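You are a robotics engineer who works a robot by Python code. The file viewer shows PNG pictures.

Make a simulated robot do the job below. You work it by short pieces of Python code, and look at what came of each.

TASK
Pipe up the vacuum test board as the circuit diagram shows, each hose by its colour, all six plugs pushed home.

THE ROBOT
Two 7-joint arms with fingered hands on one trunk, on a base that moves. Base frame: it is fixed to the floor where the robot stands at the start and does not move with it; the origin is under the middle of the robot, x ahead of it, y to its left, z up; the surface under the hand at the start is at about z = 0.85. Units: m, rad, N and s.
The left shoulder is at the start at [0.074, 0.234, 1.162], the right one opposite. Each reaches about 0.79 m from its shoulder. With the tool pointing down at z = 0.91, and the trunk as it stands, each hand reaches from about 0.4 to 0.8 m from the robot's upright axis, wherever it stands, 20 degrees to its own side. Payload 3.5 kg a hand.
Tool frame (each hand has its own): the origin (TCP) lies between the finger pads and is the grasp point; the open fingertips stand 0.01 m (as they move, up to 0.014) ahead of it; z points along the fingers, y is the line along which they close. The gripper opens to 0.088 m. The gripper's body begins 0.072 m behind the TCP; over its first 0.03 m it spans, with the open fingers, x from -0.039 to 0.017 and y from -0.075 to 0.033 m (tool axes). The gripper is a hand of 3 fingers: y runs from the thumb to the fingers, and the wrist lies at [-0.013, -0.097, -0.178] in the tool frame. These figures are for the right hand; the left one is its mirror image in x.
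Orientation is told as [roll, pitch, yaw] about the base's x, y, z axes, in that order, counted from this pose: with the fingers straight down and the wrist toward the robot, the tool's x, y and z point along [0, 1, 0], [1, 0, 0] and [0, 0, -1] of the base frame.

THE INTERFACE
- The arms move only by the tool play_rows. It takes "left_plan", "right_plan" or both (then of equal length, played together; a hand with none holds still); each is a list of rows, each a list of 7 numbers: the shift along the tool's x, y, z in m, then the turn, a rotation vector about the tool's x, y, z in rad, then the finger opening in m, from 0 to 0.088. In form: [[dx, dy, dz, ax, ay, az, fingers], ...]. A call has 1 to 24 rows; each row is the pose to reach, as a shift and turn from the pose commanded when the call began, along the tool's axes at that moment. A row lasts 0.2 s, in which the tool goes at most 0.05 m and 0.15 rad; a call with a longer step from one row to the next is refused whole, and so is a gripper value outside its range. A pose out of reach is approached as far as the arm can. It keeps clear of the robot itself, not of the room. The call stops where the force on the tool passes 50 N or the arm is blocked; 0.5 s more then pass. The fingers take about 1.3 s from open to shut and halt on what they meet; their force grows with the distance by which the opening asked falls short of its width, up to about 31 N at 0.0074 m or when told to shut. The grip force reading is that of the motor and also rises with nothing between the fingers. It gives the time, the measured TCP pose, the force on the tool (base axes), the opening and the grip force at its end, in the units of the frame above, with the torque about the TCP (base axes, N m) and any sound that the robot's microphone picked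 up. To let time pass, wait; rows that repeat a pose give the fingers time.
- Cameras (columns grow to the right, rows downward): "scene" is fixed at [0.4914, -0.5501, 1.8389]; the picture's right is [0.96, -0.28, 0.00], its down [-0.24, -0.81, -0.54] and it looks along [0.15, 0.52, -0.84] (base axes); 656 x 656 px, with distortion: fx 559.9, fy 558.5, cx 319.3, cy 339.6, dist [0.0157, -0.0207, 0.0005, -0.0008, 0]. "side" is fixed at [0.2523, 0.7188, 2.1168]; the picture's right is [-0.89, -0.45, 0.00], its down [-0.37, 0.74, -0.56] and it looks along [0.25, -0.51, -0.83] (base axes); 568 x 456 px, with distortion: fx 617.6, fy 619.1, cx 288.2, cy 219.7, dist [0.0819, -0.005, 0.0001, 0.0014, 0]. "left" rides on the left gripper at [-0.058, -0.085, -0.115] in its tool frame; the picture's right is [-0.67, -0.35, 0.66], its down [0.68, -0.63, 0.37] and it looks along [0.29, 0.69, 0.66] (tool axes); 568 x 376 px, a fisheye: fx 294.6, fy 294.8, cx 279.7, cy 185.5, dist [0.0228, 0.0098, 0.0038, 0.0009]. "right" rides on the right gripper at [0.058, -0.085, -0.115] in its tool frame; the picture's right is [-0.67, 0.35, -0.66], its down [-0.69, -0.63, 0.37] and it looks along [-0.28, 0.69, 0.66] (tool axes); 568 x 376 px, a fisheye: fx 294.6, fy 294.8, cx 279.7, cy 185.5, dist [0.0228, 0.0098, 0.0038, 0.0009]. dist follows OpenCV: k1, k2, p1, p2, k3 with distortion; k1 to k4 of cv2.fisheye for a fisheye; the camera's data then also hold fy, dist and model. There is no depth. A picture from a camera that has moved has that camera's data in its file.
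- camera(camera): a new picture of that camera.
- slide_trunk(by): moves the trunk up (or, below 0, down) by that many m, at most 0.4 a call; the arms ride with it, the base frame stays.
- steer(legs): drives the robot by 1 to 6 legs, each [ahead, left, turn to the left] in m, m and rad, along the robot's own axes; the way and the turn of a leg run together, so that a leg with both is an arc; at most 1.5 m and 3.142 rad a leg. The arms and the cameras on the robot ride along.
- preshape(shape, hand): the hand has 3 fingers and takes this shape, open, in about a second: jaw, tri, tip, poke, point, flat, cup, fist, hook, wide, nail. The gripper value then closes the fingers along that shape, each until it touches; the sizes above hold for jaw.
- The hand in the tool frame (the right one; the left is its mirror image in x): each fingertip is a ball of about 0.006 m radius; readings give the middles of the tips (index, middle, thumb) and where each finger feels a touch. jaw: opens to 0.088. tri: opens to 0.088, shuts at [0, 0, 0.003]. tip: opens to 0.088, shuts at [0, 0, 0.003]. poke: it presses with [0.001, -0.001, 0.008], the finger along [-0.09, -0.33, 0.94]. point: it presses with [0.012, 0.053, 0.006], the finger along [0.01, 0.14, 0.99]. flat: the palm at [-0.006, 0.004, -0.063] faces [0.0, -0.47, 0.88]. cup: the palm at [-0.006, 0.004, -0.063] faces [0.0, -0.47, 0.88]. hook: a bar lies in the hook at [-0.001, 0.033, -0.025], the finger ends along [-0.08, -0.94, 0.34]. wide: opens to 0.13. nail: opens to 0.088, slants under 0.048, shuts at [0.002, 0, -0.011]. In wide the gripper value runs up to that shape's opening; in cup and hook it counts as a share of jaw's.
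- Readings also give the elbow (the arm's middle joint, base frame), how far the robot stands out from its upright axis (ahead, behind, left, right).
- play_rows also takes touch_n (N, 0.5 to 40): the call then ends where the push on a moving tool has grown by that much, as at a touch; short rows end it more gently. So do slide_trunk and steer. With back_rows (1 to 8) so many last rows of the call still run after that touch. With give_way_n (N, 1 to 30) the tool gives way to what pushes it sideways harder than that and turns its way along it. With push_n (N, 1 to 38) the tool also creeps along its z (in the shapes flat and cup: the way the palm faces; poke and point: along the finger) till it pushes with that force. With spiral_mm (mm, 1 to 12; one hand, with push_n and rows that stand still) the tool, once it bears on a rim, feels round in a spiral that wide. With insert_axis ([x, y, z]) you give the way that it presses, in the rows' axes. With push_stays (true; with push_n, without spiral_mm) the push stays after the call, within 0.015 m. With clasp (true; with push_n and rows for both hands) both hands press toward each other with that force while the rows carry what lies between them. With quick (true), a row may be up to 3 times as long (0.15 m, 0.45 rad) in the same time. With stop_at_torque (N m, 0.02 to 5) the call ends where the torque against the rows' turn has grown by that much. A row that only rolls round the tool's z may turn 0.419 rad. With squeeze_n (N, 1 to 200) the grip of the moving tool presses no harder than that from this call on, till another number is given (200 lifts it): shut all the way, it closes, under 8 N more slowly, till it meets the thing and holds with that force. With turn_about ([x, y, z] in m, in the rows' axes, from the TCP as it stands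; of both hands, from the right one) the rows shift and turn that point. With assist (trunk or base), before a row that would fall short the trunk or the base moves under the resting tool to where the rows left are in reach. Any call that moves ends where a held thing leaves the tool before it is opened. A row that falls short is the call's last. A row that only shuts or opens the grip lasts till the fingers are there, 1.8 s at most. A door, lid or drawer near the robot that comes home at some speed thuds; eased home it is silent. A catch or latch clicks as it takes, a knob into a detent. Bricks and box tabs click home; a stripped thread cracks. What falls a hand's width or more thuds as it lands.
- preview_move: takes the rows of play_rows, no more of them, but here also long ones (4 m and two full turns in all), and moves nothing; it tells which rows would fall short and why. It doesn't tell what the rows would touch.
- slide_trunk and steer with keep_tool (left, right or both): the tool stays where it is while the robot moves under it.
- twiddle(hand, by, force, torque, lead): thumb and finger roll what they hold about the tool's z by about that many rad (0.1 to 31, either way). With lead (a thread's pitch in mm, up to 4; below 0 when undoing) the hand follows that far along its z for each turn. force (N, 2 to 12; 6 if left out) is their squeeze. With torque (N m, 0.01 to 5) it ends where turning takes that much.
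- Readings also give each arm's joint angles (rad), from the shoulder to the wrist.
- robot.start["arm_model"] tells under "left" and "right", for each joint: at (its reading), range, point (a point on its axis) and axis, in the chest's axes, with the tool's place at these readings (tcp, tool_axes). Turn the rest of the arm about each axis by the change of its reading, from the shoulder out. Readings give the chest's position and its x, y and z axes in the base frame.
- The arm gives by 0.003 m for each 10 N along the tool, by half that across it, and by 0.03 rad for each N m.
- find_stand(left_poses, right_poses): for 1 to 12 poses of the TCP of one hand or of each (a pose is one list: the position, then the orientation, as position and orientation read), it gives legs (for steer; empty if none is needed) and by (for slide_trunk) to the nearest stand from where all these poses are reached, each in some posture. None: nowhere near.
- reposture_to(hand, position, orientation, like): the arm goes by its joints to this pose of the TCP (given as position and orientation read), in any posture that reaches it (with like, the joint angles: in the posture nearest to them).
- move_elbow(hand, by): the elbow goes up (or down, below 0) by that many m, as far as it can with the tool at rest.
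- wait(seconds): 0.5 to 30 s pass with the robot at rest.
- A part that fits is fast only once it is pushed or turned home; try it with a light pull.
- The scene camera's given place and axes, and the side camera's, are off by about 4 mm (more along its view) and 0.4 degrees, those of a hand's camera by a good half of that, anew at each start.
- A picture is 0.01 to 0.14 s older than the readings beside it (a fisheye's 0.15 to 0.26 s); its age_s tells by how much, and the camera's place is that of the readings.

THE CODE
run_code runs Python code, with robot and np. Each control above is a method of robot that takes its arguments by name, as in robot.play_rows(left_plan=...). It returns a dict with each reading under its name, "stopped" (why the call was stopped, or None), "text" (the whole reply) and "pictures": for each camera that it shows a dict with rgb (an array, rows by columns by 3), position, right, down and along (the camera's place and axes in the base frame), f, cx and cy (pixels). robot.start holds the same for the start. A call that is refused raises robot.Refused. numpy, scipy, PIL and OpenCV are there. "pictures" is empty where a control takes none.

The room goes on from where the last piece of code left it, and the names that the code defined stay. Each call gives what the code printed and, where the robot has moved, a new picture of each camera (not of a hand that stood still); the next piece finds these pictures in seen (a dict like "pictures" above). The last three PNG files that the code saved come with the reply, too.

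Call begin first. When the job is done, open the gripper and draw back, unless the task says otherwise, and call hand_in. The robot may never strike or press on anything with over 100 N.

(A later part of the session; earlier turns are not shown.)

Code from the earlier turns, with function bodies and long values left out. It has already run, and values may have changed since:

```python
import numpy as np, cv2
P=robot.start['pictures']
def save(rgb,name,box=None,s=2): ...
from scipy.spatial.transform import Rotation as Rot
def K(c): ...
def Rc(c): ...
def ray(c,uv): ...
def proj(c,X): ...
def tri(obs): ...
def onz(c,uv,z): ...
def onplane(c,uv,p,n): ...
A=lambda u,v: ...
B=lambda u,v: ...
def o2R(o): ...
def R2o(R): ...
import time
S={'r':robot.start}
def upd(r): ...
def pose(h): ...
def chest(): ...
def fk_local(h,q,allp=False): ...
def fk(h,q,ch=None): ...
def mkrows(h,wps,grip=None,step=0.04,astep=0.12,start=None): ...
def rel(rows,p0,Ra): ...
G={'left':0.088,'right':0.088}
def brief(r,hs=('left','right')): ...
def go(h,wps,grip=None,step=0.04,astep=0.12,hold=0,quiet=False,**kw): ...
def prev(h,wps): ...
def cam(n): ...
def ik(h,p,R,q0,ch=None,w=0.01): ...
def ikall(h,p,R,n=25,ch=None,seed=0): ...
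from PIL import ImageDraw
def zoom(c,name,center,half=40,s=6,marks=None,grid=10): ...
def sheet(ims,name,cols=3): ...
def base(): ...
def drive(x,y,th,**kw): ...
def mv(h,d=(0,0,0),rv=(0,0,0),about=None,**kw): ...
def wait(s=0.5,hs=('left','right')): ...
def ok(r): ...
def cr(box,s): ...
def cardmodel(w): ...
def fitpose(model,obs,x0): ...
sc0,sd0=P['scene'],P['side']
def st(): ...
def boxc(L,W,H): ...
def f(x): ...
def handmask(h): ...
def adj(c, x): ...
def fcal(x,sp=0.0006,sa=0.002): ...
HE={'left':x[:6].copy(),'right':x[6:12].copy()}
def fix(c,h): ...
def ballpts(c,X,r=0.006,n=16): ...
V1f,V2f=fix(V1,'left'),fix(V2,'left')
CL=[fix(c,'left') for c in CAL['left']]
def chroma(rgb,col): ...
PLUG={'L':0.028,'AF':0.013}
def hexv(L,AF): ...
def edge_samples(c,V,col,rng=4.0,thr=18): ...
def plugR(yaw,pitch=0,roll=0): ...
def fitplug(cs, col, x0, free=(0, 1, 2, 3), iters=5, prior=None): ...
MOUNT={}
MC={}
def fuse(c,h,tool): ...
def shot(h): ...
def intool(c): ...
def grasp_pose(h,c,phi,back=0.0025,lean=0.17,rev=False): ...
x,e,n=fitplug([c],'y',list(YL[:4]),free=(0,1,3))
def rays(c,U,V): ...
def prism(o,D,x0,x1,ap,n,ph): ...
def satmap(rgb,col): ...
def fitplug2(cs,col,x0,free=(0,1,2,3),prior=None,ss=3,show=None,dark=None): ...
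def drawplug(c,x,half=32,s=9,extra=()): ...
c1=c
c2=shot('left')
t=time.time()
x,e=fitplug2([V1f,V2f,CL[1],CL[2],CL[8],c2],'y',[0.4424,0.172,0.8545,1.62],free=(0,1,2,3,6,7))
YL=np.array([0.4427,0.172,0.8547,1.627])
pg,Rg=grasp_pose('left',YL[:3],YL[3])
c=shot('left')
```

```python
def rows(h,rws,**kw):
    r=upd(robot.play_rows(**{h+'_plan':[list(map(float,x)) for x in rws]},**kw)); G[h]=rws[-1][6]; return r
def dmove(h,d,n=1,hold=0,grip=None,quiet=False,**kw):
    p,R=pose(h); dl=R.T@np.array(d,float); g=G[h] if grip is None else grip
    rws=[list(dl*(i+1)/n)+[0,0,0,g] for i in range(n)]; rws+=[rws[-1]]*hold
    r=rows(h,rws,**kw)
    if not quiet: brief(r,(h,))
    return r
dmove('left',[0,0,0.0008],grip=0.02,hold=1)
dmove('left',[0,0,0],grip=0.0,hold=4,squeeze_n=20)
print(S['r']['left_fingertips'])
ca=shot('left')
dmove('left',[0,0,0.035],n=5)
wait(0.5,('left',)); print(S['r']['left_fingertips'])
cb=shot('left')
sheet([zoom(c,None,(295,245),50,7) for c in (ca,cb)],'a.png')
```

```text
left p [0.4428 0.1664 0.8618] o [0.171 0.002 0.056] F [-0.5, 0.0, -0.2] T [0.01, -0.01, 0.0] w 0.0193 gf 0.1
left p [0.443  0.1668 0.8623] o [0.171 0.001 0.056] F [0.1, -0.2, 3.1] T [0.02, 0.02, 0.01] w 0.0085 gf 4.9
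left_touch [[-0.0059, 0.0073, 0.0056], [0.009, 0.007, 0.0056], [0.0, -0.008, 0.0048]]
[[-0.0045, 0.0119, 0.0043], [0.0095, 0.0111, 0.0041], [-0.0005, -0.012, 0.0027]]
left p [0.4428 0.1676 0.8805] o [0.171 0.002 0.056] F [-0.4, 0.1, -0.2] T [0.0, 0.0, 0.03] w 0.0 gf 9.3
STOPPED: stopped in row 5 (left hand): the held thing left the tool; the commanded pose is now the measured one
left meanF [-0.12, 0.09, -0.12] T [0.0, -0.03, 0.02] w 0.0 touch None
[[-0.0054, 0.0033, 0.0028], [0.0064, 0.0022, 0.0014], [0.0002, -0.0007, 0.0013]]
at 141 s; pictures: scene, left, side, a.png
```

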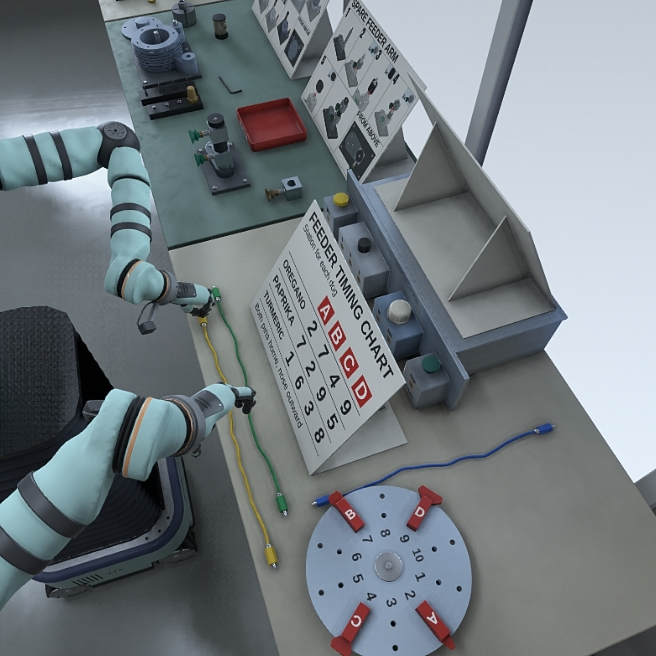

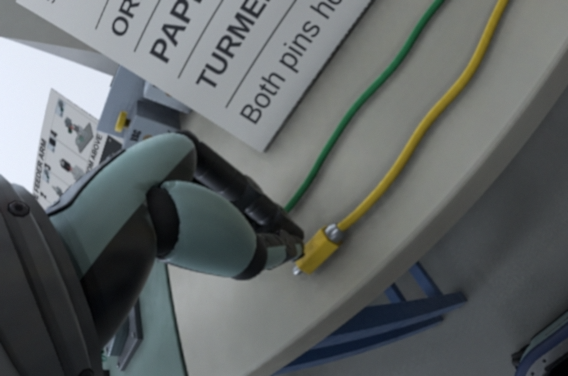

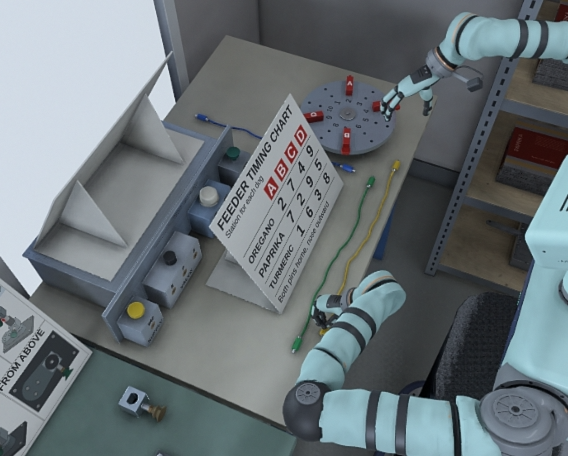

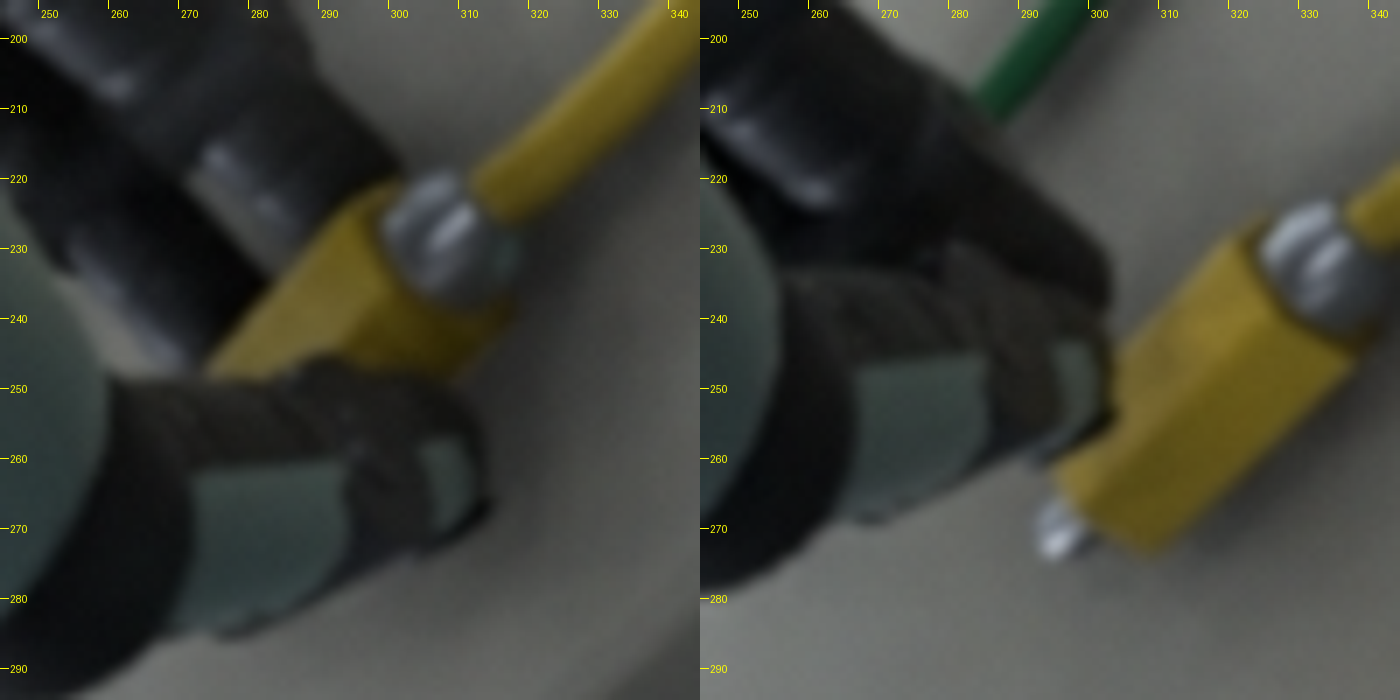

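```python
def grasp_pose(h,c,phi,back=0.0025,lean=0.0,rev=False,tilt=0.045):
    d=np.array([np.cos(phi),np.sin(phi),0]); up=np.array([0,0,1.]); sg=1 if h=='left' else -1
    tgt=np.array(c)-back*d
    if rev: d=-d
    z=-up*np.cos(lean)+d*np.sin(lean); x=sg*(d*np.cos(lean)+up*np.sin(lean)); R=np.array([x,np.cross(z,x),z]).T
    R=R@Rot.from_rotvec([-tilt,0,0]).as_matrix()
    return tgt-R@np.array([sg*0.002,0,0.0035]),R
pg,Rg=grasp_pose('left',[0.4427,0.172,0.857],1.627); print(pg,R2o(Rg))
ok(go('left',(pg+[0.012,0.018,0.03],Rg),grip=0.03,hold=3,step=0.01,quiet=True)); c2=shot('left')
x,e=fitplug2([c2],'y',[0.442,0.171,0.857,1.62],free=(0,1,3)); print(x,e)
drawplug(c2,x,40,8).save('a.png')
```

```text
[0.4428 0.1675 0.8605] [ 0.     -0.045   0.0562]
[0.4427 0.1712 0.857  1.6089 0.     0.     0.0255 0.0138] 0.0786776915192604
at 142 s; pictures: scene, left, side, a.png
```

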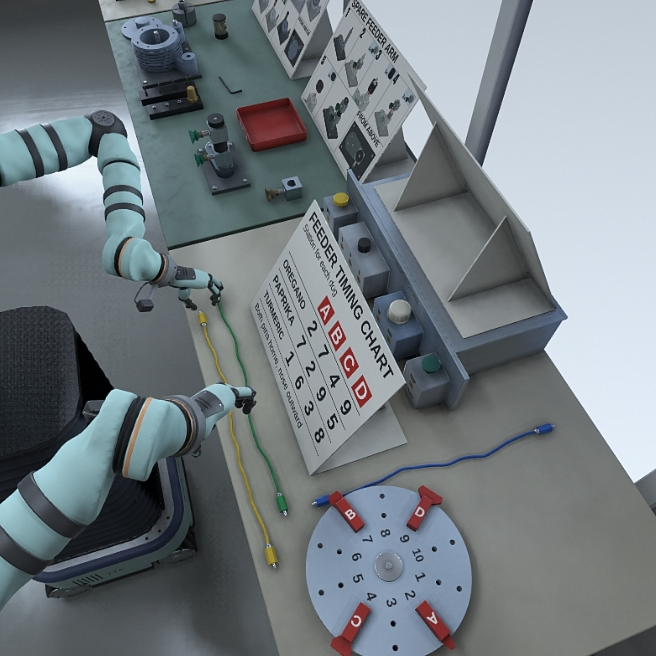

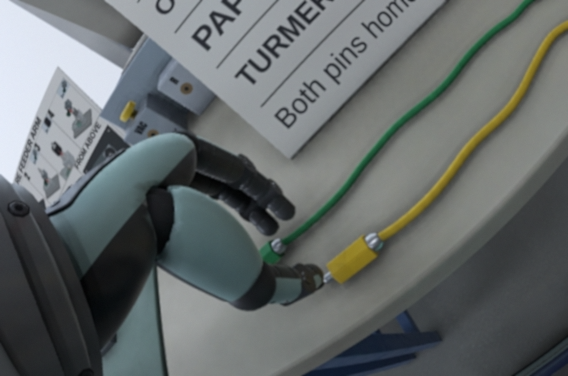

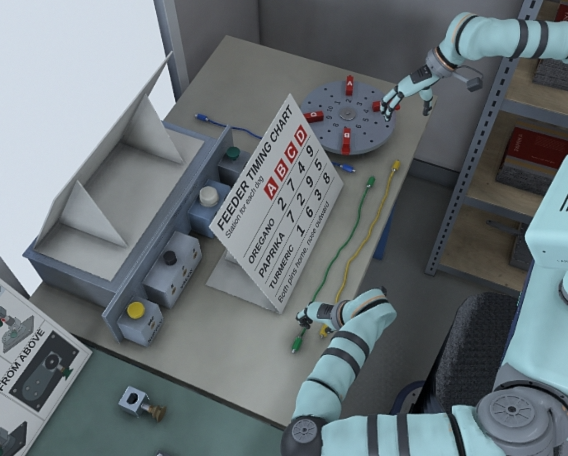

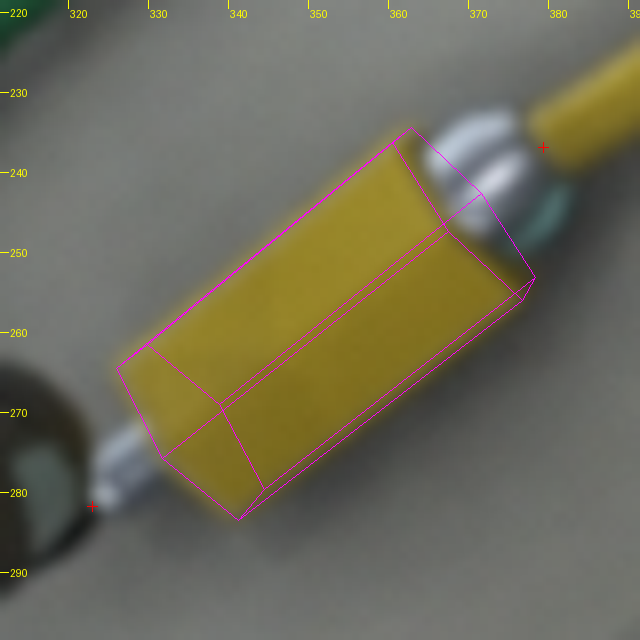

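```python
pg,Rg=grasp_pose('left',x[:3],x[3])
ok(go('left',(pg+[0,0,0.008],Rg),step=0.008,grip=0.026,hold=1))
r=go('left',(pg+[0,0,-0.005],Rg),step=0.001,touch_n=3)
r=rows('left',[[0,0,0,0,0,0,0.026]]*3,push_n=5); brief(r,('left',)); print(r['left_fingertips'])
r=rows('left',[[0,0,0,0,0,0,0.0]]*5,push_n=5,squeeze_n=200); brief(r,('left',)); print(r['left_fingertips']); print(r['text'][-400:])
ca=shot('left'); zoom(ca,'a.png',(295,245),50,7)
```

```text
left p [0.4404 0.1688 0.8685] o [ 0.    -0.044  0.035] F [-0.8, -0.3, 0.6] T [-0.01, -0.01, -0.02] w 0.0272 gf 0.0
left p [0.4433 0.1653 0.8605] o [ 0.001 -0.044  0.035] F [-0.5, -0.1, 1.2] T [-0.02, 0.04, -0.01] w 0.0273 gf 0.1
STOPPED: stopped in row 11 (left hand): the force on the tool changed by as much as was asked; the commanded pose now lies on the row's line, as far along as the tool got
left_touch [None, None, [-0.0029, -0.023, 0.0102]]
left p [0.4431 0.1649 0.8603] o [-0.001 -0.044  0.035] F [-1.0, -0.3, 6.8] T [-0.02, 0.17, 0.0] w 0.0276 gf 0.1
left_touch [None, None, [-0.0029, -0.023, 0.0101]]
[[-0.0051, 0.019, 0.0029], [0.0095, 0.0192, 0.0019], [0.0006, -0.0195, 0.0017]]
left p [0.4436 0.1651 0.86  ] o [ 0.    -0.045  0.034] F [-0.7, 0.7, 6.9] T [0.03, 0.0, -0.01] w 0.0073 gf 30.6
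left_touch [[-0.0053, 0.0071, 0.0028], [0.0089, 0.0069, 0.0039], [-0.0001, -0.0063, 0.0008]]
[[-0.0048, 0.0098, 0.0021], [0.009, 0.0103, 0.0041], [0.0, -0.01, 0.0027]]
7, -1.243, 0.264]
right_elbow: [0.1214, -0.4095, 1.2871]
left joints allow a turn about the tool's z of: [1.222, -0.349]
trunk travel left (down, up): [-0.248, 0.206]
robot x, y, heading: [0.0234, 0.101, 0.028]
stands out: [0.484, 0.254, 0.409, 0.589]
chest position: [0.0259, 0.0988, 1.1712]
chest axes: [[0.993, 0.0235, -0.1156], [-0.0235, 0.9997, 0.0012], [0.1156, 0.0015, 0.9933]]
stops so far: 1
at 149 s; pictures: scene, left, side, a.png
```

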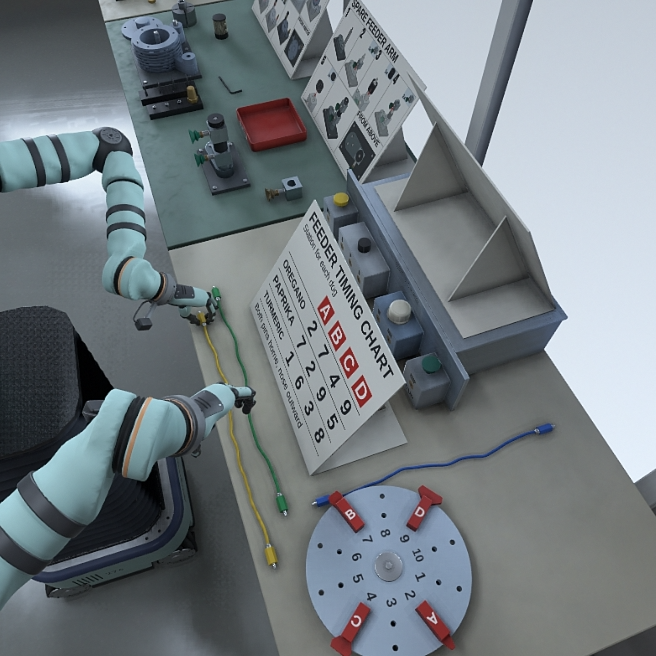

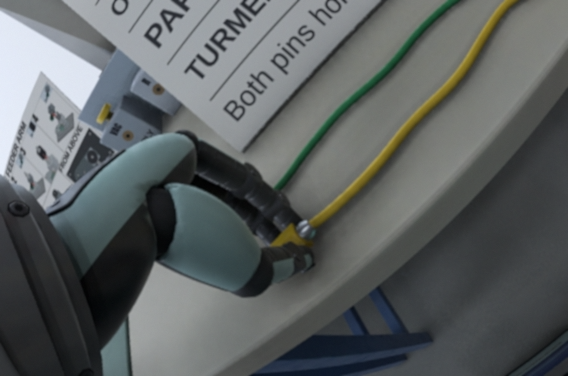

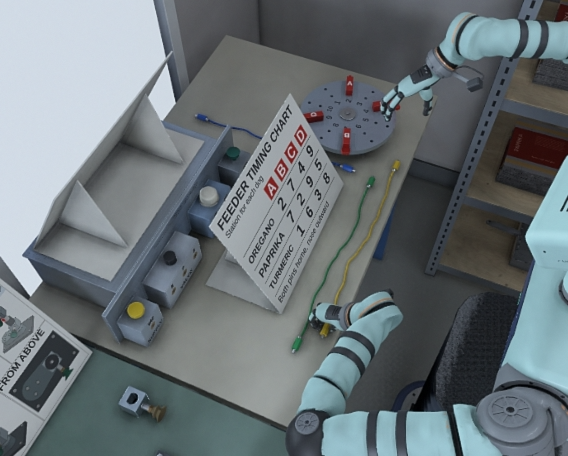

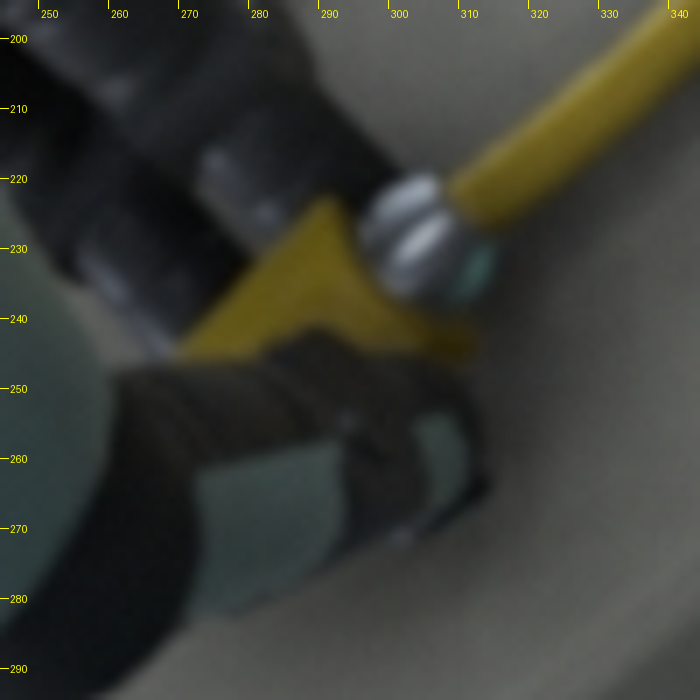

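```python
dmove('left',[0,0,0.04],n=6)
wait(0.5,('left',)); print(S['r']['left_fingertips'],S['r']['left_grip_force'])
cb=shot('left'); cr_=shot('right')
sheet([zoom(cb,None,(295,245),50,7),zoom(cr_,None,proj(cr_,pose('left')[0]),25,14)],'a.png')
```

```text
left p [0.4438 0.166  0.8991] o [ 0.    -0.042  0.035] F [0.5, -0.3, -0.4] T [0.03, 0.0, 0.01] w 0.0073 gf 31.3
left_touch [[-0.0045, 0.0081, 0.0039], [0.0079, 0.0069, 0.0043], [-0.0009, -0.0065, 0.0013]]
left meanF [0.19, -0.25, -0.32] T [-0.03, 0.01, -0.02] w 0.0076 touch [[-0.0056, 0.0066, 0.0026], [0.0067, 0.0071, 0.0048], [-0.0003, -0.0075, 0.0014]]
[[-0.0048, 0.0098, 0.0021], [0.0071, 0.0104, 0.004], [-0.0012, -0.0103, 0.0016]] 31.1
at 151 s; pictures: scene, left, side, a.png
```

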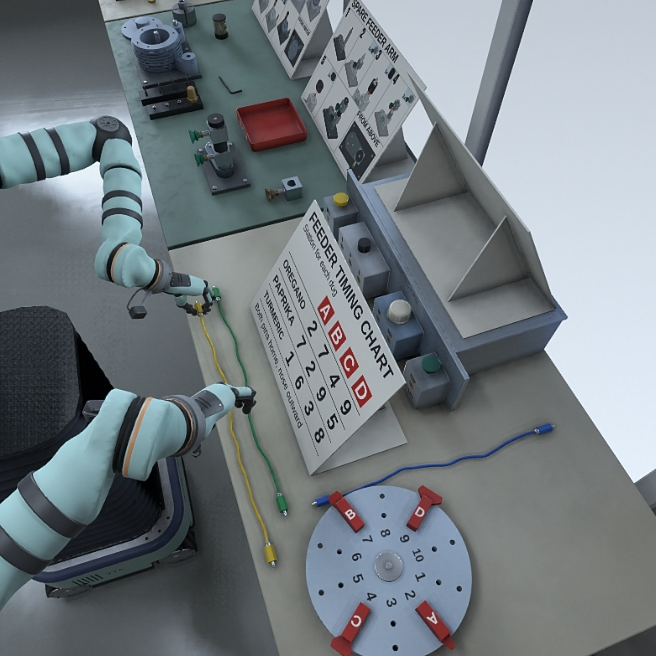

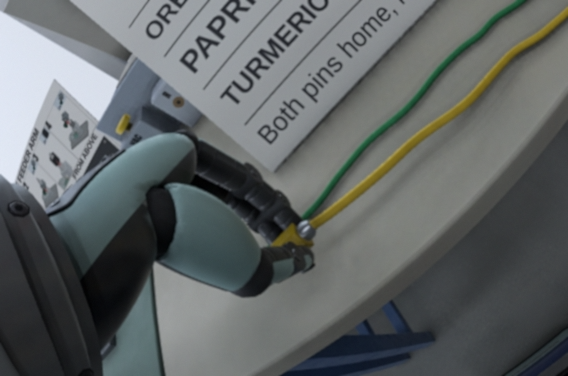

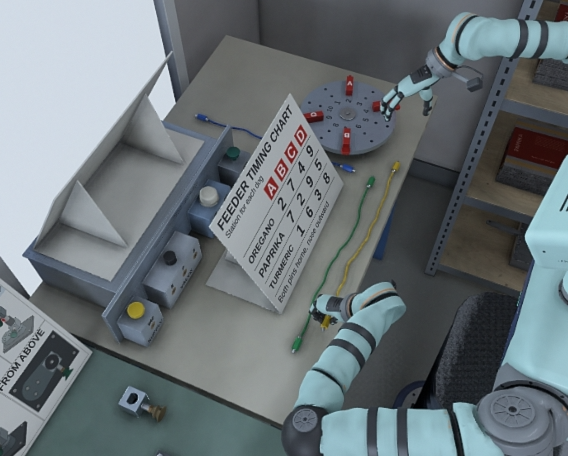

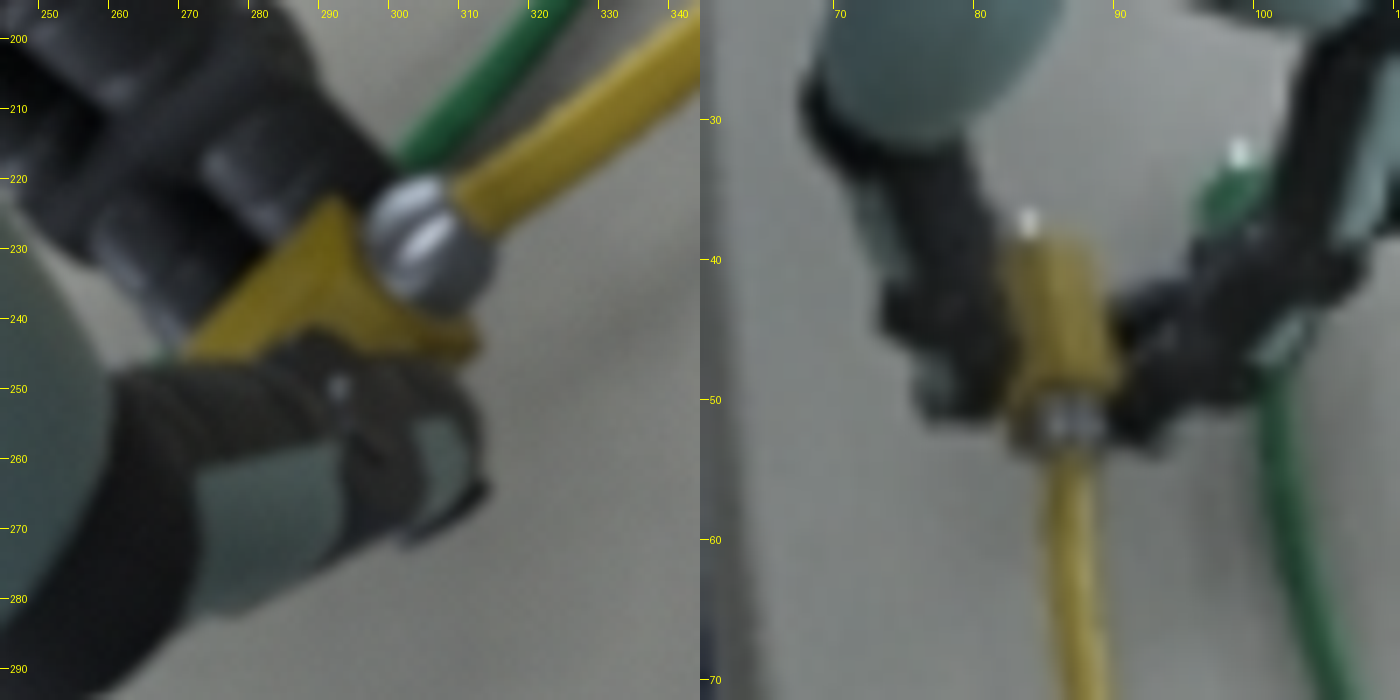

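```python
ct=intool(cb)
F=onplane(ct,(305.7,229),[0,0.0002,0],[0,1,0]); print('ferrule',F)
def inhand(h,cen,pitch=0,yaw=0,roll=0.52):
    # plug pose in the tool frame -> parameters for drawplug with a tool-frame camera
    sg=1 if h=='left' else -1
    R=Rot.from_euler('x',np.pi).as_matrix()@plugR(0 if sg>0 else np.pi)@plugR(yaw,pitch,roll)
    e=Rot.from_matrix(R).as_euler('xyz'); return np.r_[cen,e[2],e[1],e[0],PLUG['L'],PLUG['AF']]
xh=inhand('left',F+[0.0155,0,0]); print(xh)
sheet([drawplug(ct,xh,40,8),drawplug(ct,inhand('left',F+[0.0155,0,0],roll=0.35),40,8)],'a.png')
```

```text
ferrule [-0.0101  0.0002  0.0028]
[ 0.0054  0.0002  0.0028  0.      0.     -2.6216  0.0255  0.0138]
at 151 s; pictures: a.png
```

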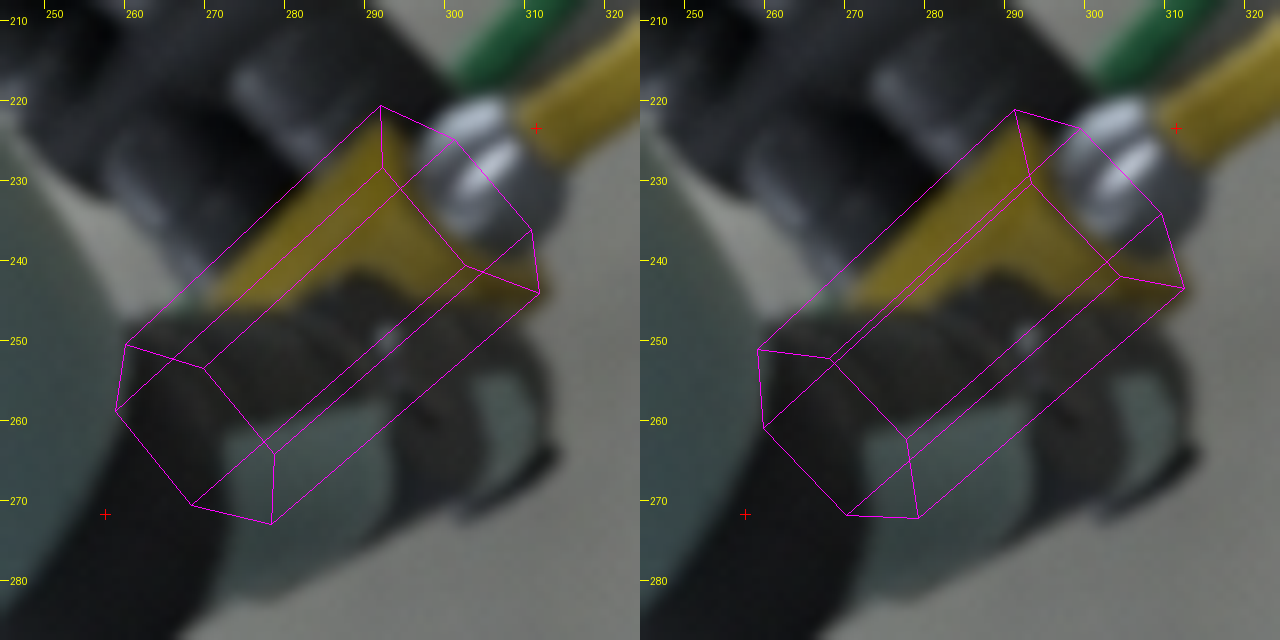

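```python
Rins=lambda h,phi=0.055,pitch=0,tilt=0.045: Rot.from_rotvec(np.array([-np.sin(phi),np.cos(phi),0])*(-pitch)).as_matrix()@grasp_pose(h,[0,0,0],phi,tilt=tilt)[1]
ok(go('left',[([0.45,0.22,0.95],o2R([0,-0.045,-0.4])),([0.475,0.28,1.0],Rins('left'))],step=0.015,astep=0.07))
st()
tg=([0.53,0.165,0.985],o2R([0,0,1.45]))
prev('right',[([0.48,-0.05,1.12],o2R([0,0,1.1])),([0.50,0.08,1.03],tg[1]),tg])
```

```text
left p [0.4734 0.2795 1.0012] o [ 0.004 -0.047 -1.517] F [0.0, 0.5, -0.1] T [-0.01, -0.02, 0.03] w 0.0075 gf 30.2
left_touch [[-0.0049, 0.0071, 0.0029], [0.0088, 0.0066, 0.0036], [-0.001, -0.0078, 0.0029]]
base [0.0234 0.101  0.028 ] chest [0.0264, 0.1001, 1.1722] out [0.525, 0.254, 0.538, 0.588] rightmost y -0.487
  left [0.4734 0.2795 1.0012] [ 0.004 -0.047 -1.517] elb [0.2641, 0.5787, 1.1949] q [1.323, 1.276, -1.159, 1.841, 2.423, -1.164, -0.536]
  right [ 0.4501 -0.224   1.1591] [ 0.011 -0.004  0.602] elb [0.1215, -0.41, 1.2857] q [-0.653, 1.958, 1.075, 1.895, 2.407, -1.243, 0.264]
right hand would fall short: row 2, 3 (row 2: joint 1, 2 at its end (1 is at the shoulder); short by 0.105 m and 0.227 rad; another posture of the arm reaches the last pose; with assist the robot looks for a place from which the rows are in reach)
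right fingertips at the last pose, as now bent (base frame): [[0.531, 0.207, 0.982], [0.545, 0.206, 0.982], [0.526, 0.124, 0.983]]
at 156 s; pictures: scene, left, side
```

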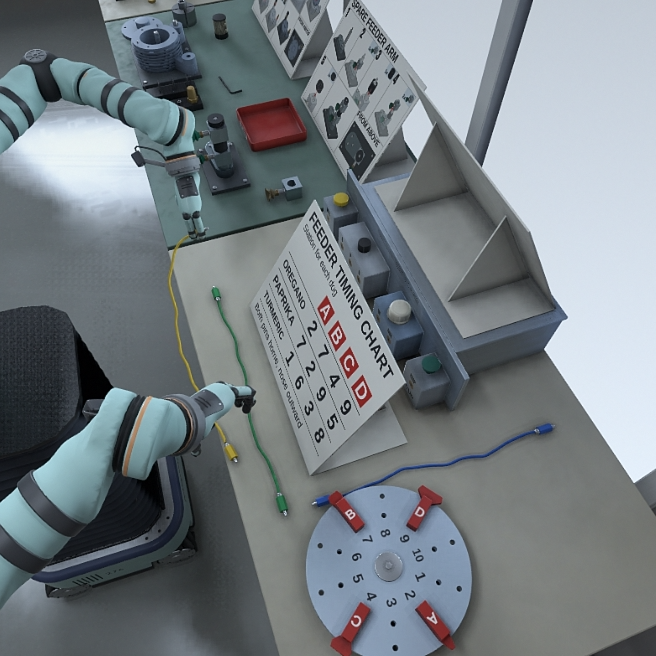

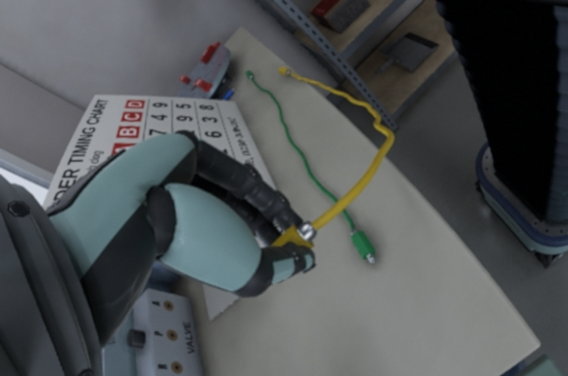

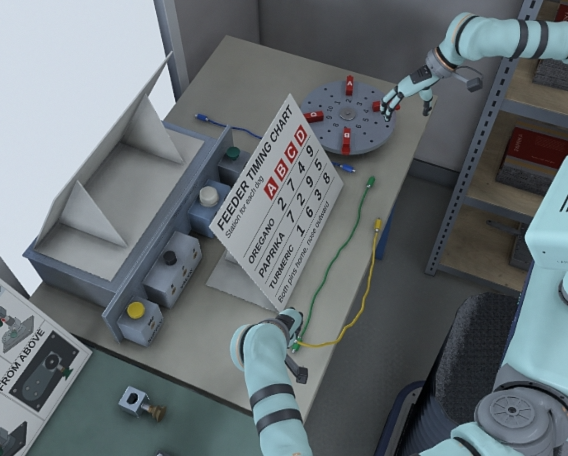

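```python
ok(go('left',([0.52,0.29,0.99],Rins('left')),step=0.015))
for p,o in (([0.45,-0.22,1.16],[0,0,0.6]),([0.50,0.12,1.0],[0,0,1.3]),([0.5,-0.2,0.86],[0,0,0]),([0.5,-0.1,0.86],[0,0,1.6]),([0.5,-0.1,0.86],[0,0,2.8])):
    print(p,o)
    for m,q,e in ikall('right',p,o2R(o),n=16)[:7]: print('  ',round(m,2),q,e)
```

```text
left p [0.5211 0.2906 0.9901] o [-0.002 -0.047 -1.515] F [-0.4, -0.7, 0.5] T [0.0, -0.03, 0.03] w 0.0068 gf 31.0
left_touch [[-0.0045, 0.0067, 0.0028], [0.0103, 0.005, 0.0034], [0.0015, -0.0091, 0.0019]]
[0.45, -0.22, 1.16] [0, 0, 0.6]
   0.52 [ 0.7441  1.7753 -0.1938  1.9808  2.3437 -1.4273  0.4364] [ 0.1413 -0.4228  1.2485]
   0.49 [ 0.999   1.8578 -0.5115  1.9977  2.3695 -1.3222  0.3621] [ 0.1316 -0.4184  1.2705]
   0.4 [ 2.3468  0.0029  1.9397  2.0267 -0.7015 -2.2459 -1.2041] [ 0.3187 -0.0039  1.3451]
   0.27 [ 2.1829 -0.0455  1.7673  2.0299  0.6785  2.5899  0.0972] [ 0.3406 -0.0024  1.3017]
   0.24 [ 1.7643  1.8939 -1.3279  2.0292 -1.4889  1.2607  2.7602] [ 0.1264 -0.4151  1.2848]
   0.03 [ 0.1633  2.5356 -0.1593  1.9388 -0.43    0.7795  2.2402] [ 0.1012 -0.3122  1.4133]
   0.03 [ 2.1021 -0.0581  1.6824  2.0308 -0.0874 -2.8323 -0.7022] [ 0.3497 -0.0049  1.2806]
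[0.5, 0.12, 1.0] [0, 0, 1.3]
   0.8 [ 1.2201  0.6126 -0.807   1.7115  1.771  -1.5078  0.3469] [ 0.3634 -0.2213  1.0901]
   0.65 [ 0.9947  0.2519 -0.3694  1.6981  1.677  -2.0746  0.4272] [ 0.3343 -0.1473  1.0035]
   0.43 [ 2.1673  0.7151 -2.1358  1.717  -0.6346  0.3736  2.432 ] [ 0.3506 -0.1737  1.3371]
   0.03 [ 0.9412 -0.3343  0.1834  1.6945  2.1495  2.8319  1.0766] [ 0.2764 -0.0005  0.983 ]
   0.03 [ 0.9279 -0.0443 -0.0962  1.6935  2.8323  2.4726  1.6783] [ 0.3055 -0.074   0.9767]
   0.03 [ 0.9279 -0.0443 -0.0962  1.6935  2.8323  2.4726  1.6783] [ 0.3055 -0.074   0.9767]
   0.03 [ 2.3113  0.5992 -2.3565  1.7109 -2.8323 -0.337  -1.1709] [ 0.3369 -0.1343  1.3661]
[0.5, -0.2, 0.86] [0, 0, 0]
   0.5 [ 0.2746  0.719  -0.1165  2.0149  1.006  -1.6673  0.9773] [ 0.1557 -0.3265  0.9462]
   0.5 [ 0.2837  0.7814 -0.1635  2.0156  1.0151 -1.6246  1.0179] [ 0.1576 -0.3392  0.9585]
   0.5 [ 0.3055  0.8794 -0.2429  2.0171  1.0255 -1.554   1.0812] [ 0.1618 -0.3575  0.9795]
   0.47 [ 1.5651  1.392  -2.0241  2.0447  0.7259 -0.8026  1.8833] [ 0.2628 -0.3759  1.2282]
   0.14 [ 0.5337 -0.2662  0.683   2.0312  0.5352 -1.9783  0.0718] [ 0.2007 -0.0585  0.9043]
   0.12 [ 1.8744 -0.273   2.4489  2.0315 -0.2112 -1.332  -1.3919] [0.3425 0.0339 1.1724]
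   0.1 [ 0.8514  1.3925 -1.1208  2.045  -2.7669  1.0595 -2.1954] [ 0.2167 -0.4056  1.1408]
[0.5, -0.1, 0.86] [0, 0, 1.6]
   0.8 [ 0.7057  0.8496 -0.515   1.5585  2.0637 -1.6414 -0.5743] [ 0.2597 -0.3258  1.0167]
   0.75 [ 1.4828  1.1447 -1.8112  1.5772 -0.8833  0.8218  1.4929] [ 0.316  -0.3323  1.1938]
   0.73 [ 0.6016  0.5296 -0.1121  1.5513  1.9625 -2.1306 -0.3923] [ 0.2489 -0.2624  0.9531]
   0.14 [ 1.7127 -0.264   2.1766  1.5705 -0.2933 -2.2592 -1.8155] [0.3488 0.016  1.1362]
   0.04 [ 1.4451 -0.3631  1.7536  1.5779  0.3508 -2.7163 -1.3047] [0.3266 0.0176 1.0707]
   0.03 [0.6207 0.2061 0.2376 1.5528 2.8323 2.6989 0.6852] [ 0.2517 -0.1798  0.9251]
   0.03 [ 1.9024  0.9057 -2.5356  1.561  -2.663  -0.7213 -1.9461] [ 0.3529 -0.2567  1.267 ]
[0.5, -0.1, 0.86] [0, 0, 2.8]
   0.86 [ 1.3492  0.7964 -1.441   1.1293 -1.7161  2.0035  0.2376] [ 0.3599 -0.2569  1.1299]
   0.58 [ 1.619   0.759  -1.9867  1.1263 -1.1687  1.7188  0.1954] [ 0.3758 -0.2292  1.1878]
   0.23 [ 1.0901  0.6865 -0.8824  1.1218  2.6301 -2.4581 -1.1983] [ 0.3412 -0.2519  1.063 ]
   0.14 [ 1.608  -0.2634  1.9631  1.1268 -0.5819 -2.5336 -2.3769] [0.3489 0.0062 1.1134]
   0.12 [ 1.0123  0.6066 -0.6727  1.1174  2.6829 -2.7377 -0.9668] [ 0.3341 -0.2399  1.0383]
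   0.11 [ 1.5265 -0.287   1.7945  1.1287  0.4864  2.7381 -1.4254] [0.3435 0.0053 1.0944]
   0.08 [ 1.0184  0.6143 -0.6907  1.1177 -2.7803  2.7073 -0.1622] [ 0.3347 -0.2412  1.0404]
at 159 s; pictures: scene, left, side
```

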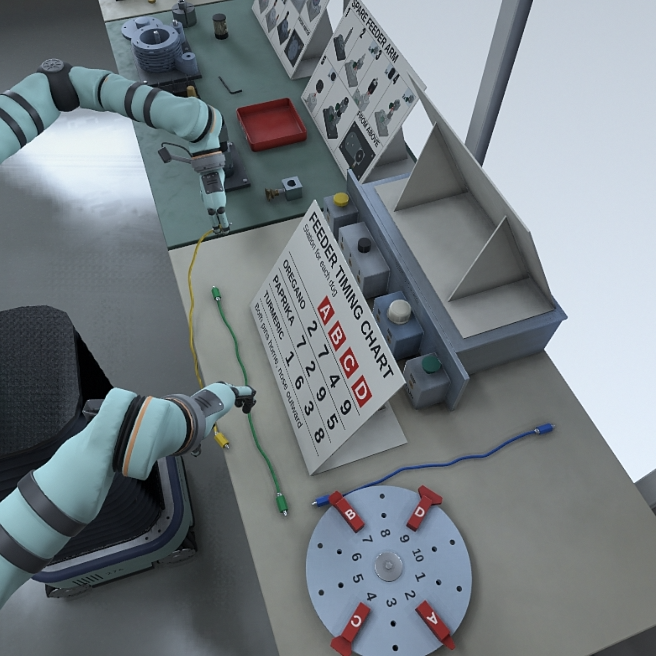

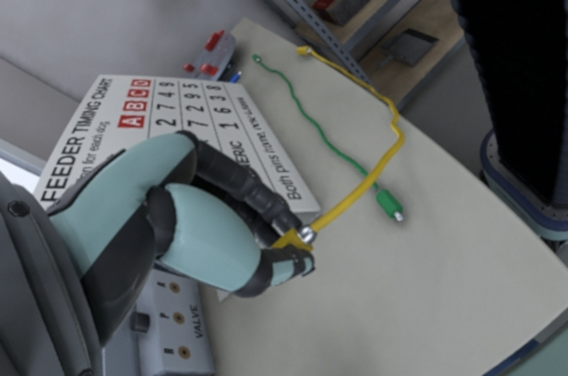

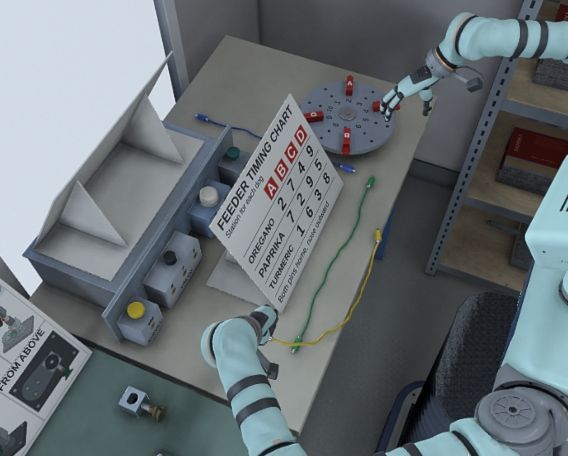

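```python
r=ok(upd(robot.reposture_to(hand='right',position=[0.48,-0.08,1.13],orientation=[0,0,1.0],like=[1.3,1.1,-0.8,1.9,2.0,-1.4,0.5]))); st()
tg=([0.545,0.165,0.995],o2R([0,0,1.4]))
prev('right',[([0.50,0.06,1.05],tg[1]),tg])
```

```text
base [0.0234 0.101  0.028 ] chest [0.028, 0.1012, 1.1701] out [0.574, 0.254, 0.518, 0.555] rightmost y -0.454
  left [0.5212 0.2908 0.9901] [-0.001 -0.047 -1.515] elb [0.2865, 0.5577, 1.1815] q [1.344, 1.171, -1.176, 1.606, 2.492, -1.257, -0.634]
  right [ 0.4791 -0.08    1.1306] [ 0.003 -0.002  0.998] elb [0.2675, -0.3778, 1.2051] q [1.262, 1.335, -0.641, 1.979, 2.234, -1.522, 0.449]
every row is in reach
right fingertips at the last pose, as now bent (base frame): [[0.548, 0.206, 0.991], [0.561, 0.204, 0.991], [0.539, 0.123, 0.992]]
at 163 s; pictures: scene, right, side
```

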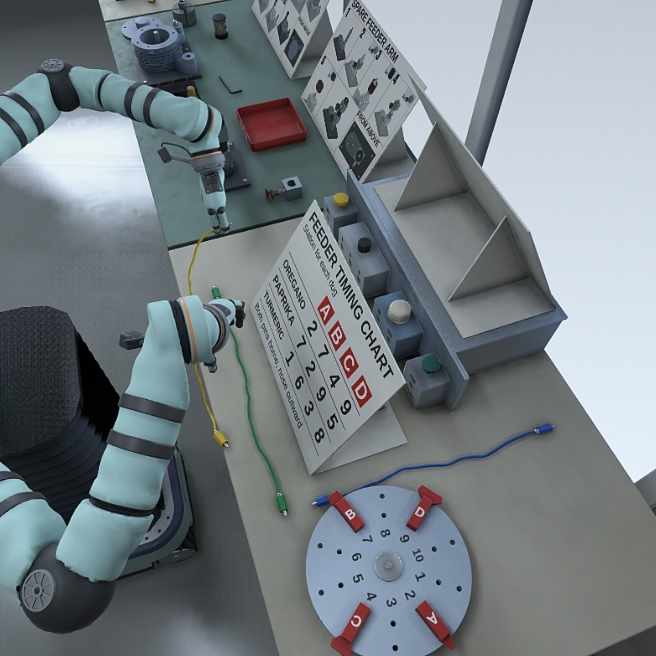

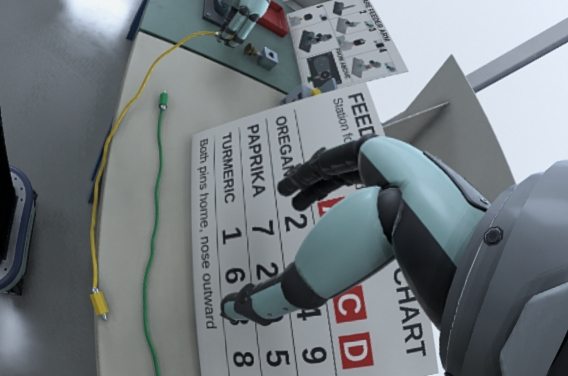

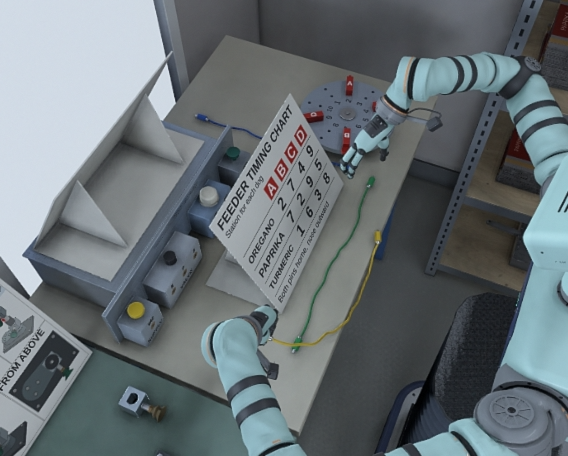

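```python
ok(go('right',[([0.50,0.06,1.05],tg[1]),tg],grip=0.026,step=0.025))
cR=shot('right'); cL=shot('left'); ct=intool(cL)
pl,Rl=cL['tool']
sheet([zoom(cR,None,proj(cR,pl+Rl@[0.005,0,0.003]),40,9,[proj(cR,pl+Rl@[0.028,0,0.003]),proj(cR,pl+Rl@[-0.01,0,0.003])]),zoom(cL,None,(295,245),40,9)],'a.png')
```

```text
right p [0.5462 0.1645 0.995 ] o [0.001 0.002 1.401] F [-0.4, 0.3, -0.4] T [0.01, 0.01, 0.02] w 0.0254 gf 0.2
left_touch [[-0.0036, 0.0059, 0.0037], [0.0103, 0.005, 0.0029], [0.0013, -0.0089, 0.0019]]
at 167 s; pictures: scene, right, side, a.png
```

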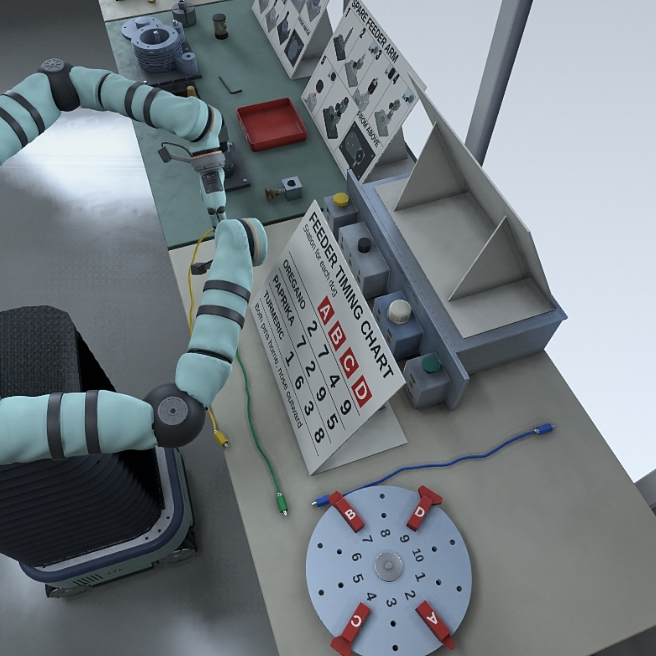

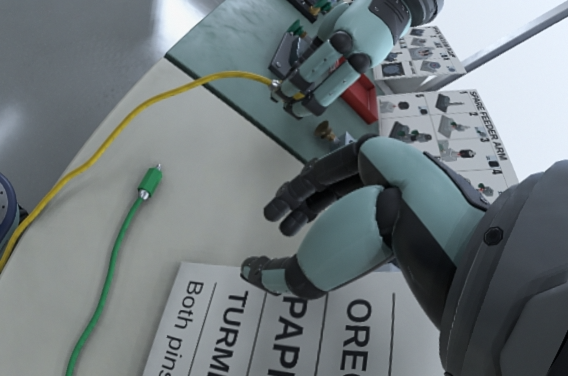

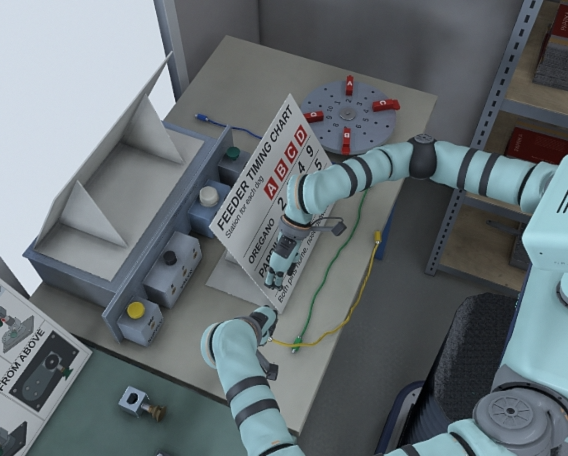

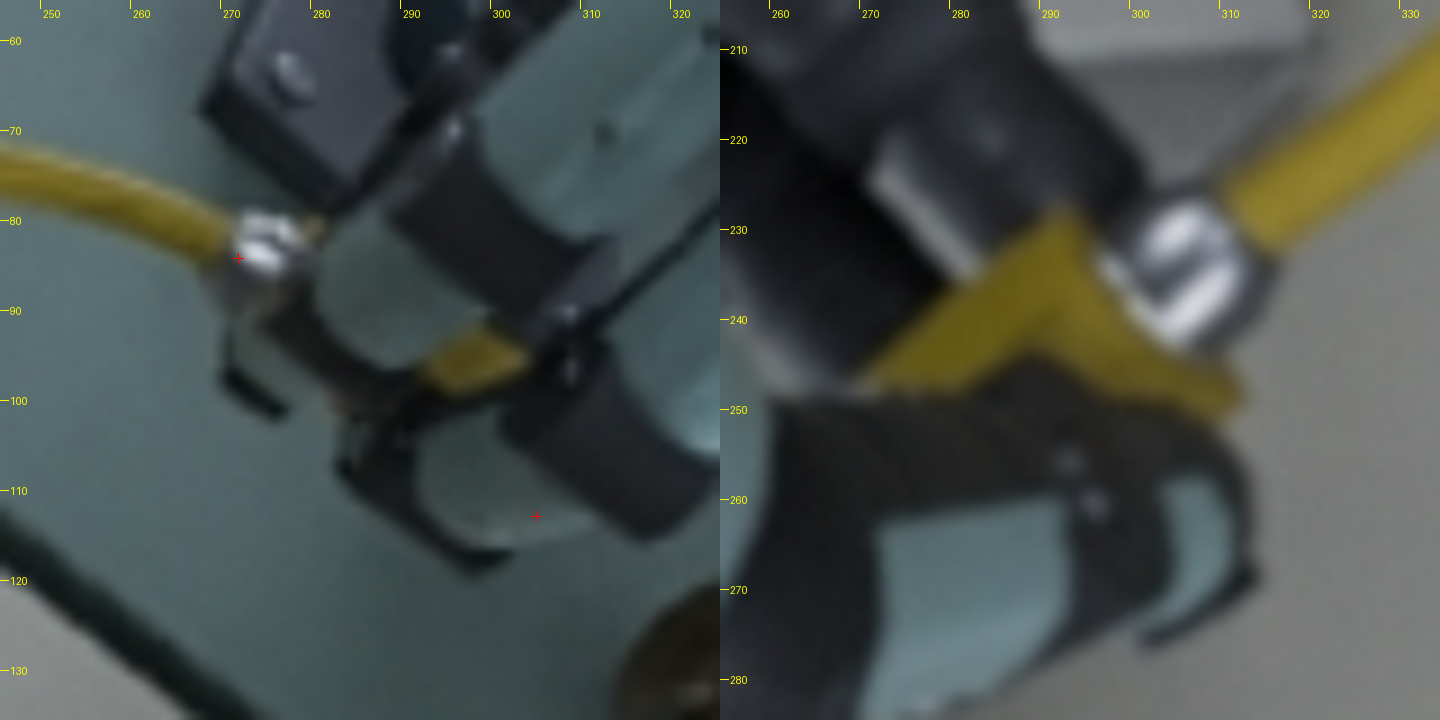

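```python
prev('right',([0.575,0.165,1.01],o2R([0,0,1.95])))
ok(go('right',([0.575,0.165,1.01],o2R([0,0,1.95])),step=0.02,astep=0.08))
ok(mv('left',[0,0,0],[0,0,-0.35],astep=0.06))
cR=shot('right'); cL=shot('left'); ct=intool(cL)
pl,Rl=cL['tool']
sheet([zoom(cR,None,proj(cR,pl+Rl@[0.005,0,0.003]),40,9,[proj(cR,pl+Rl@[0.028,0,0.003]),proj(cR,pl+Rl@[-0.01,0,0.003])]),zoom(cL,None,(295,245),40,9)],'a.png'); print(S['r']['left_fingertips'])
```

```text
every row is in reach
right fingertips at the last pose, as now bent (base frame): [[0.563, 0.181, 1.005], [0.576, 0.186, 1.006], [0.581, 0.148, 1.007]]
right p [0.574  0.1656 1.0092] o [0.003 0.001 1.949] F [-0.5, -0.7, 0.1] T [-0.03, 0.01, -0.03] w 0.0254 gf 0.1
left_touch [[-0.0047, 0.0056, 0.003], [0.0099, 0.0052, 0.0032], [0.0011, -0.0099, 0.0021]]
left p [0.5217 0.2908 0.9893] o [-0.002 -0.046 -1.865] F [0.7, 0.6, 0.0] T [-0.01, -0.01, 0.01] w 0.0067 gf 31.1
left_touch [[-0.004, 0.0047, 0.0026], [0.0106, 0.0043, 0.0023], [0.0006, -0.0091, 0.0014]]
[[-0.004, 0.0083, 0.0021], [0.0114, 0.0063, 0.0023], [0.0013, -0.0126, 0.0032]]
at 171 s; pictures: scene, right, left, side, a.png
```

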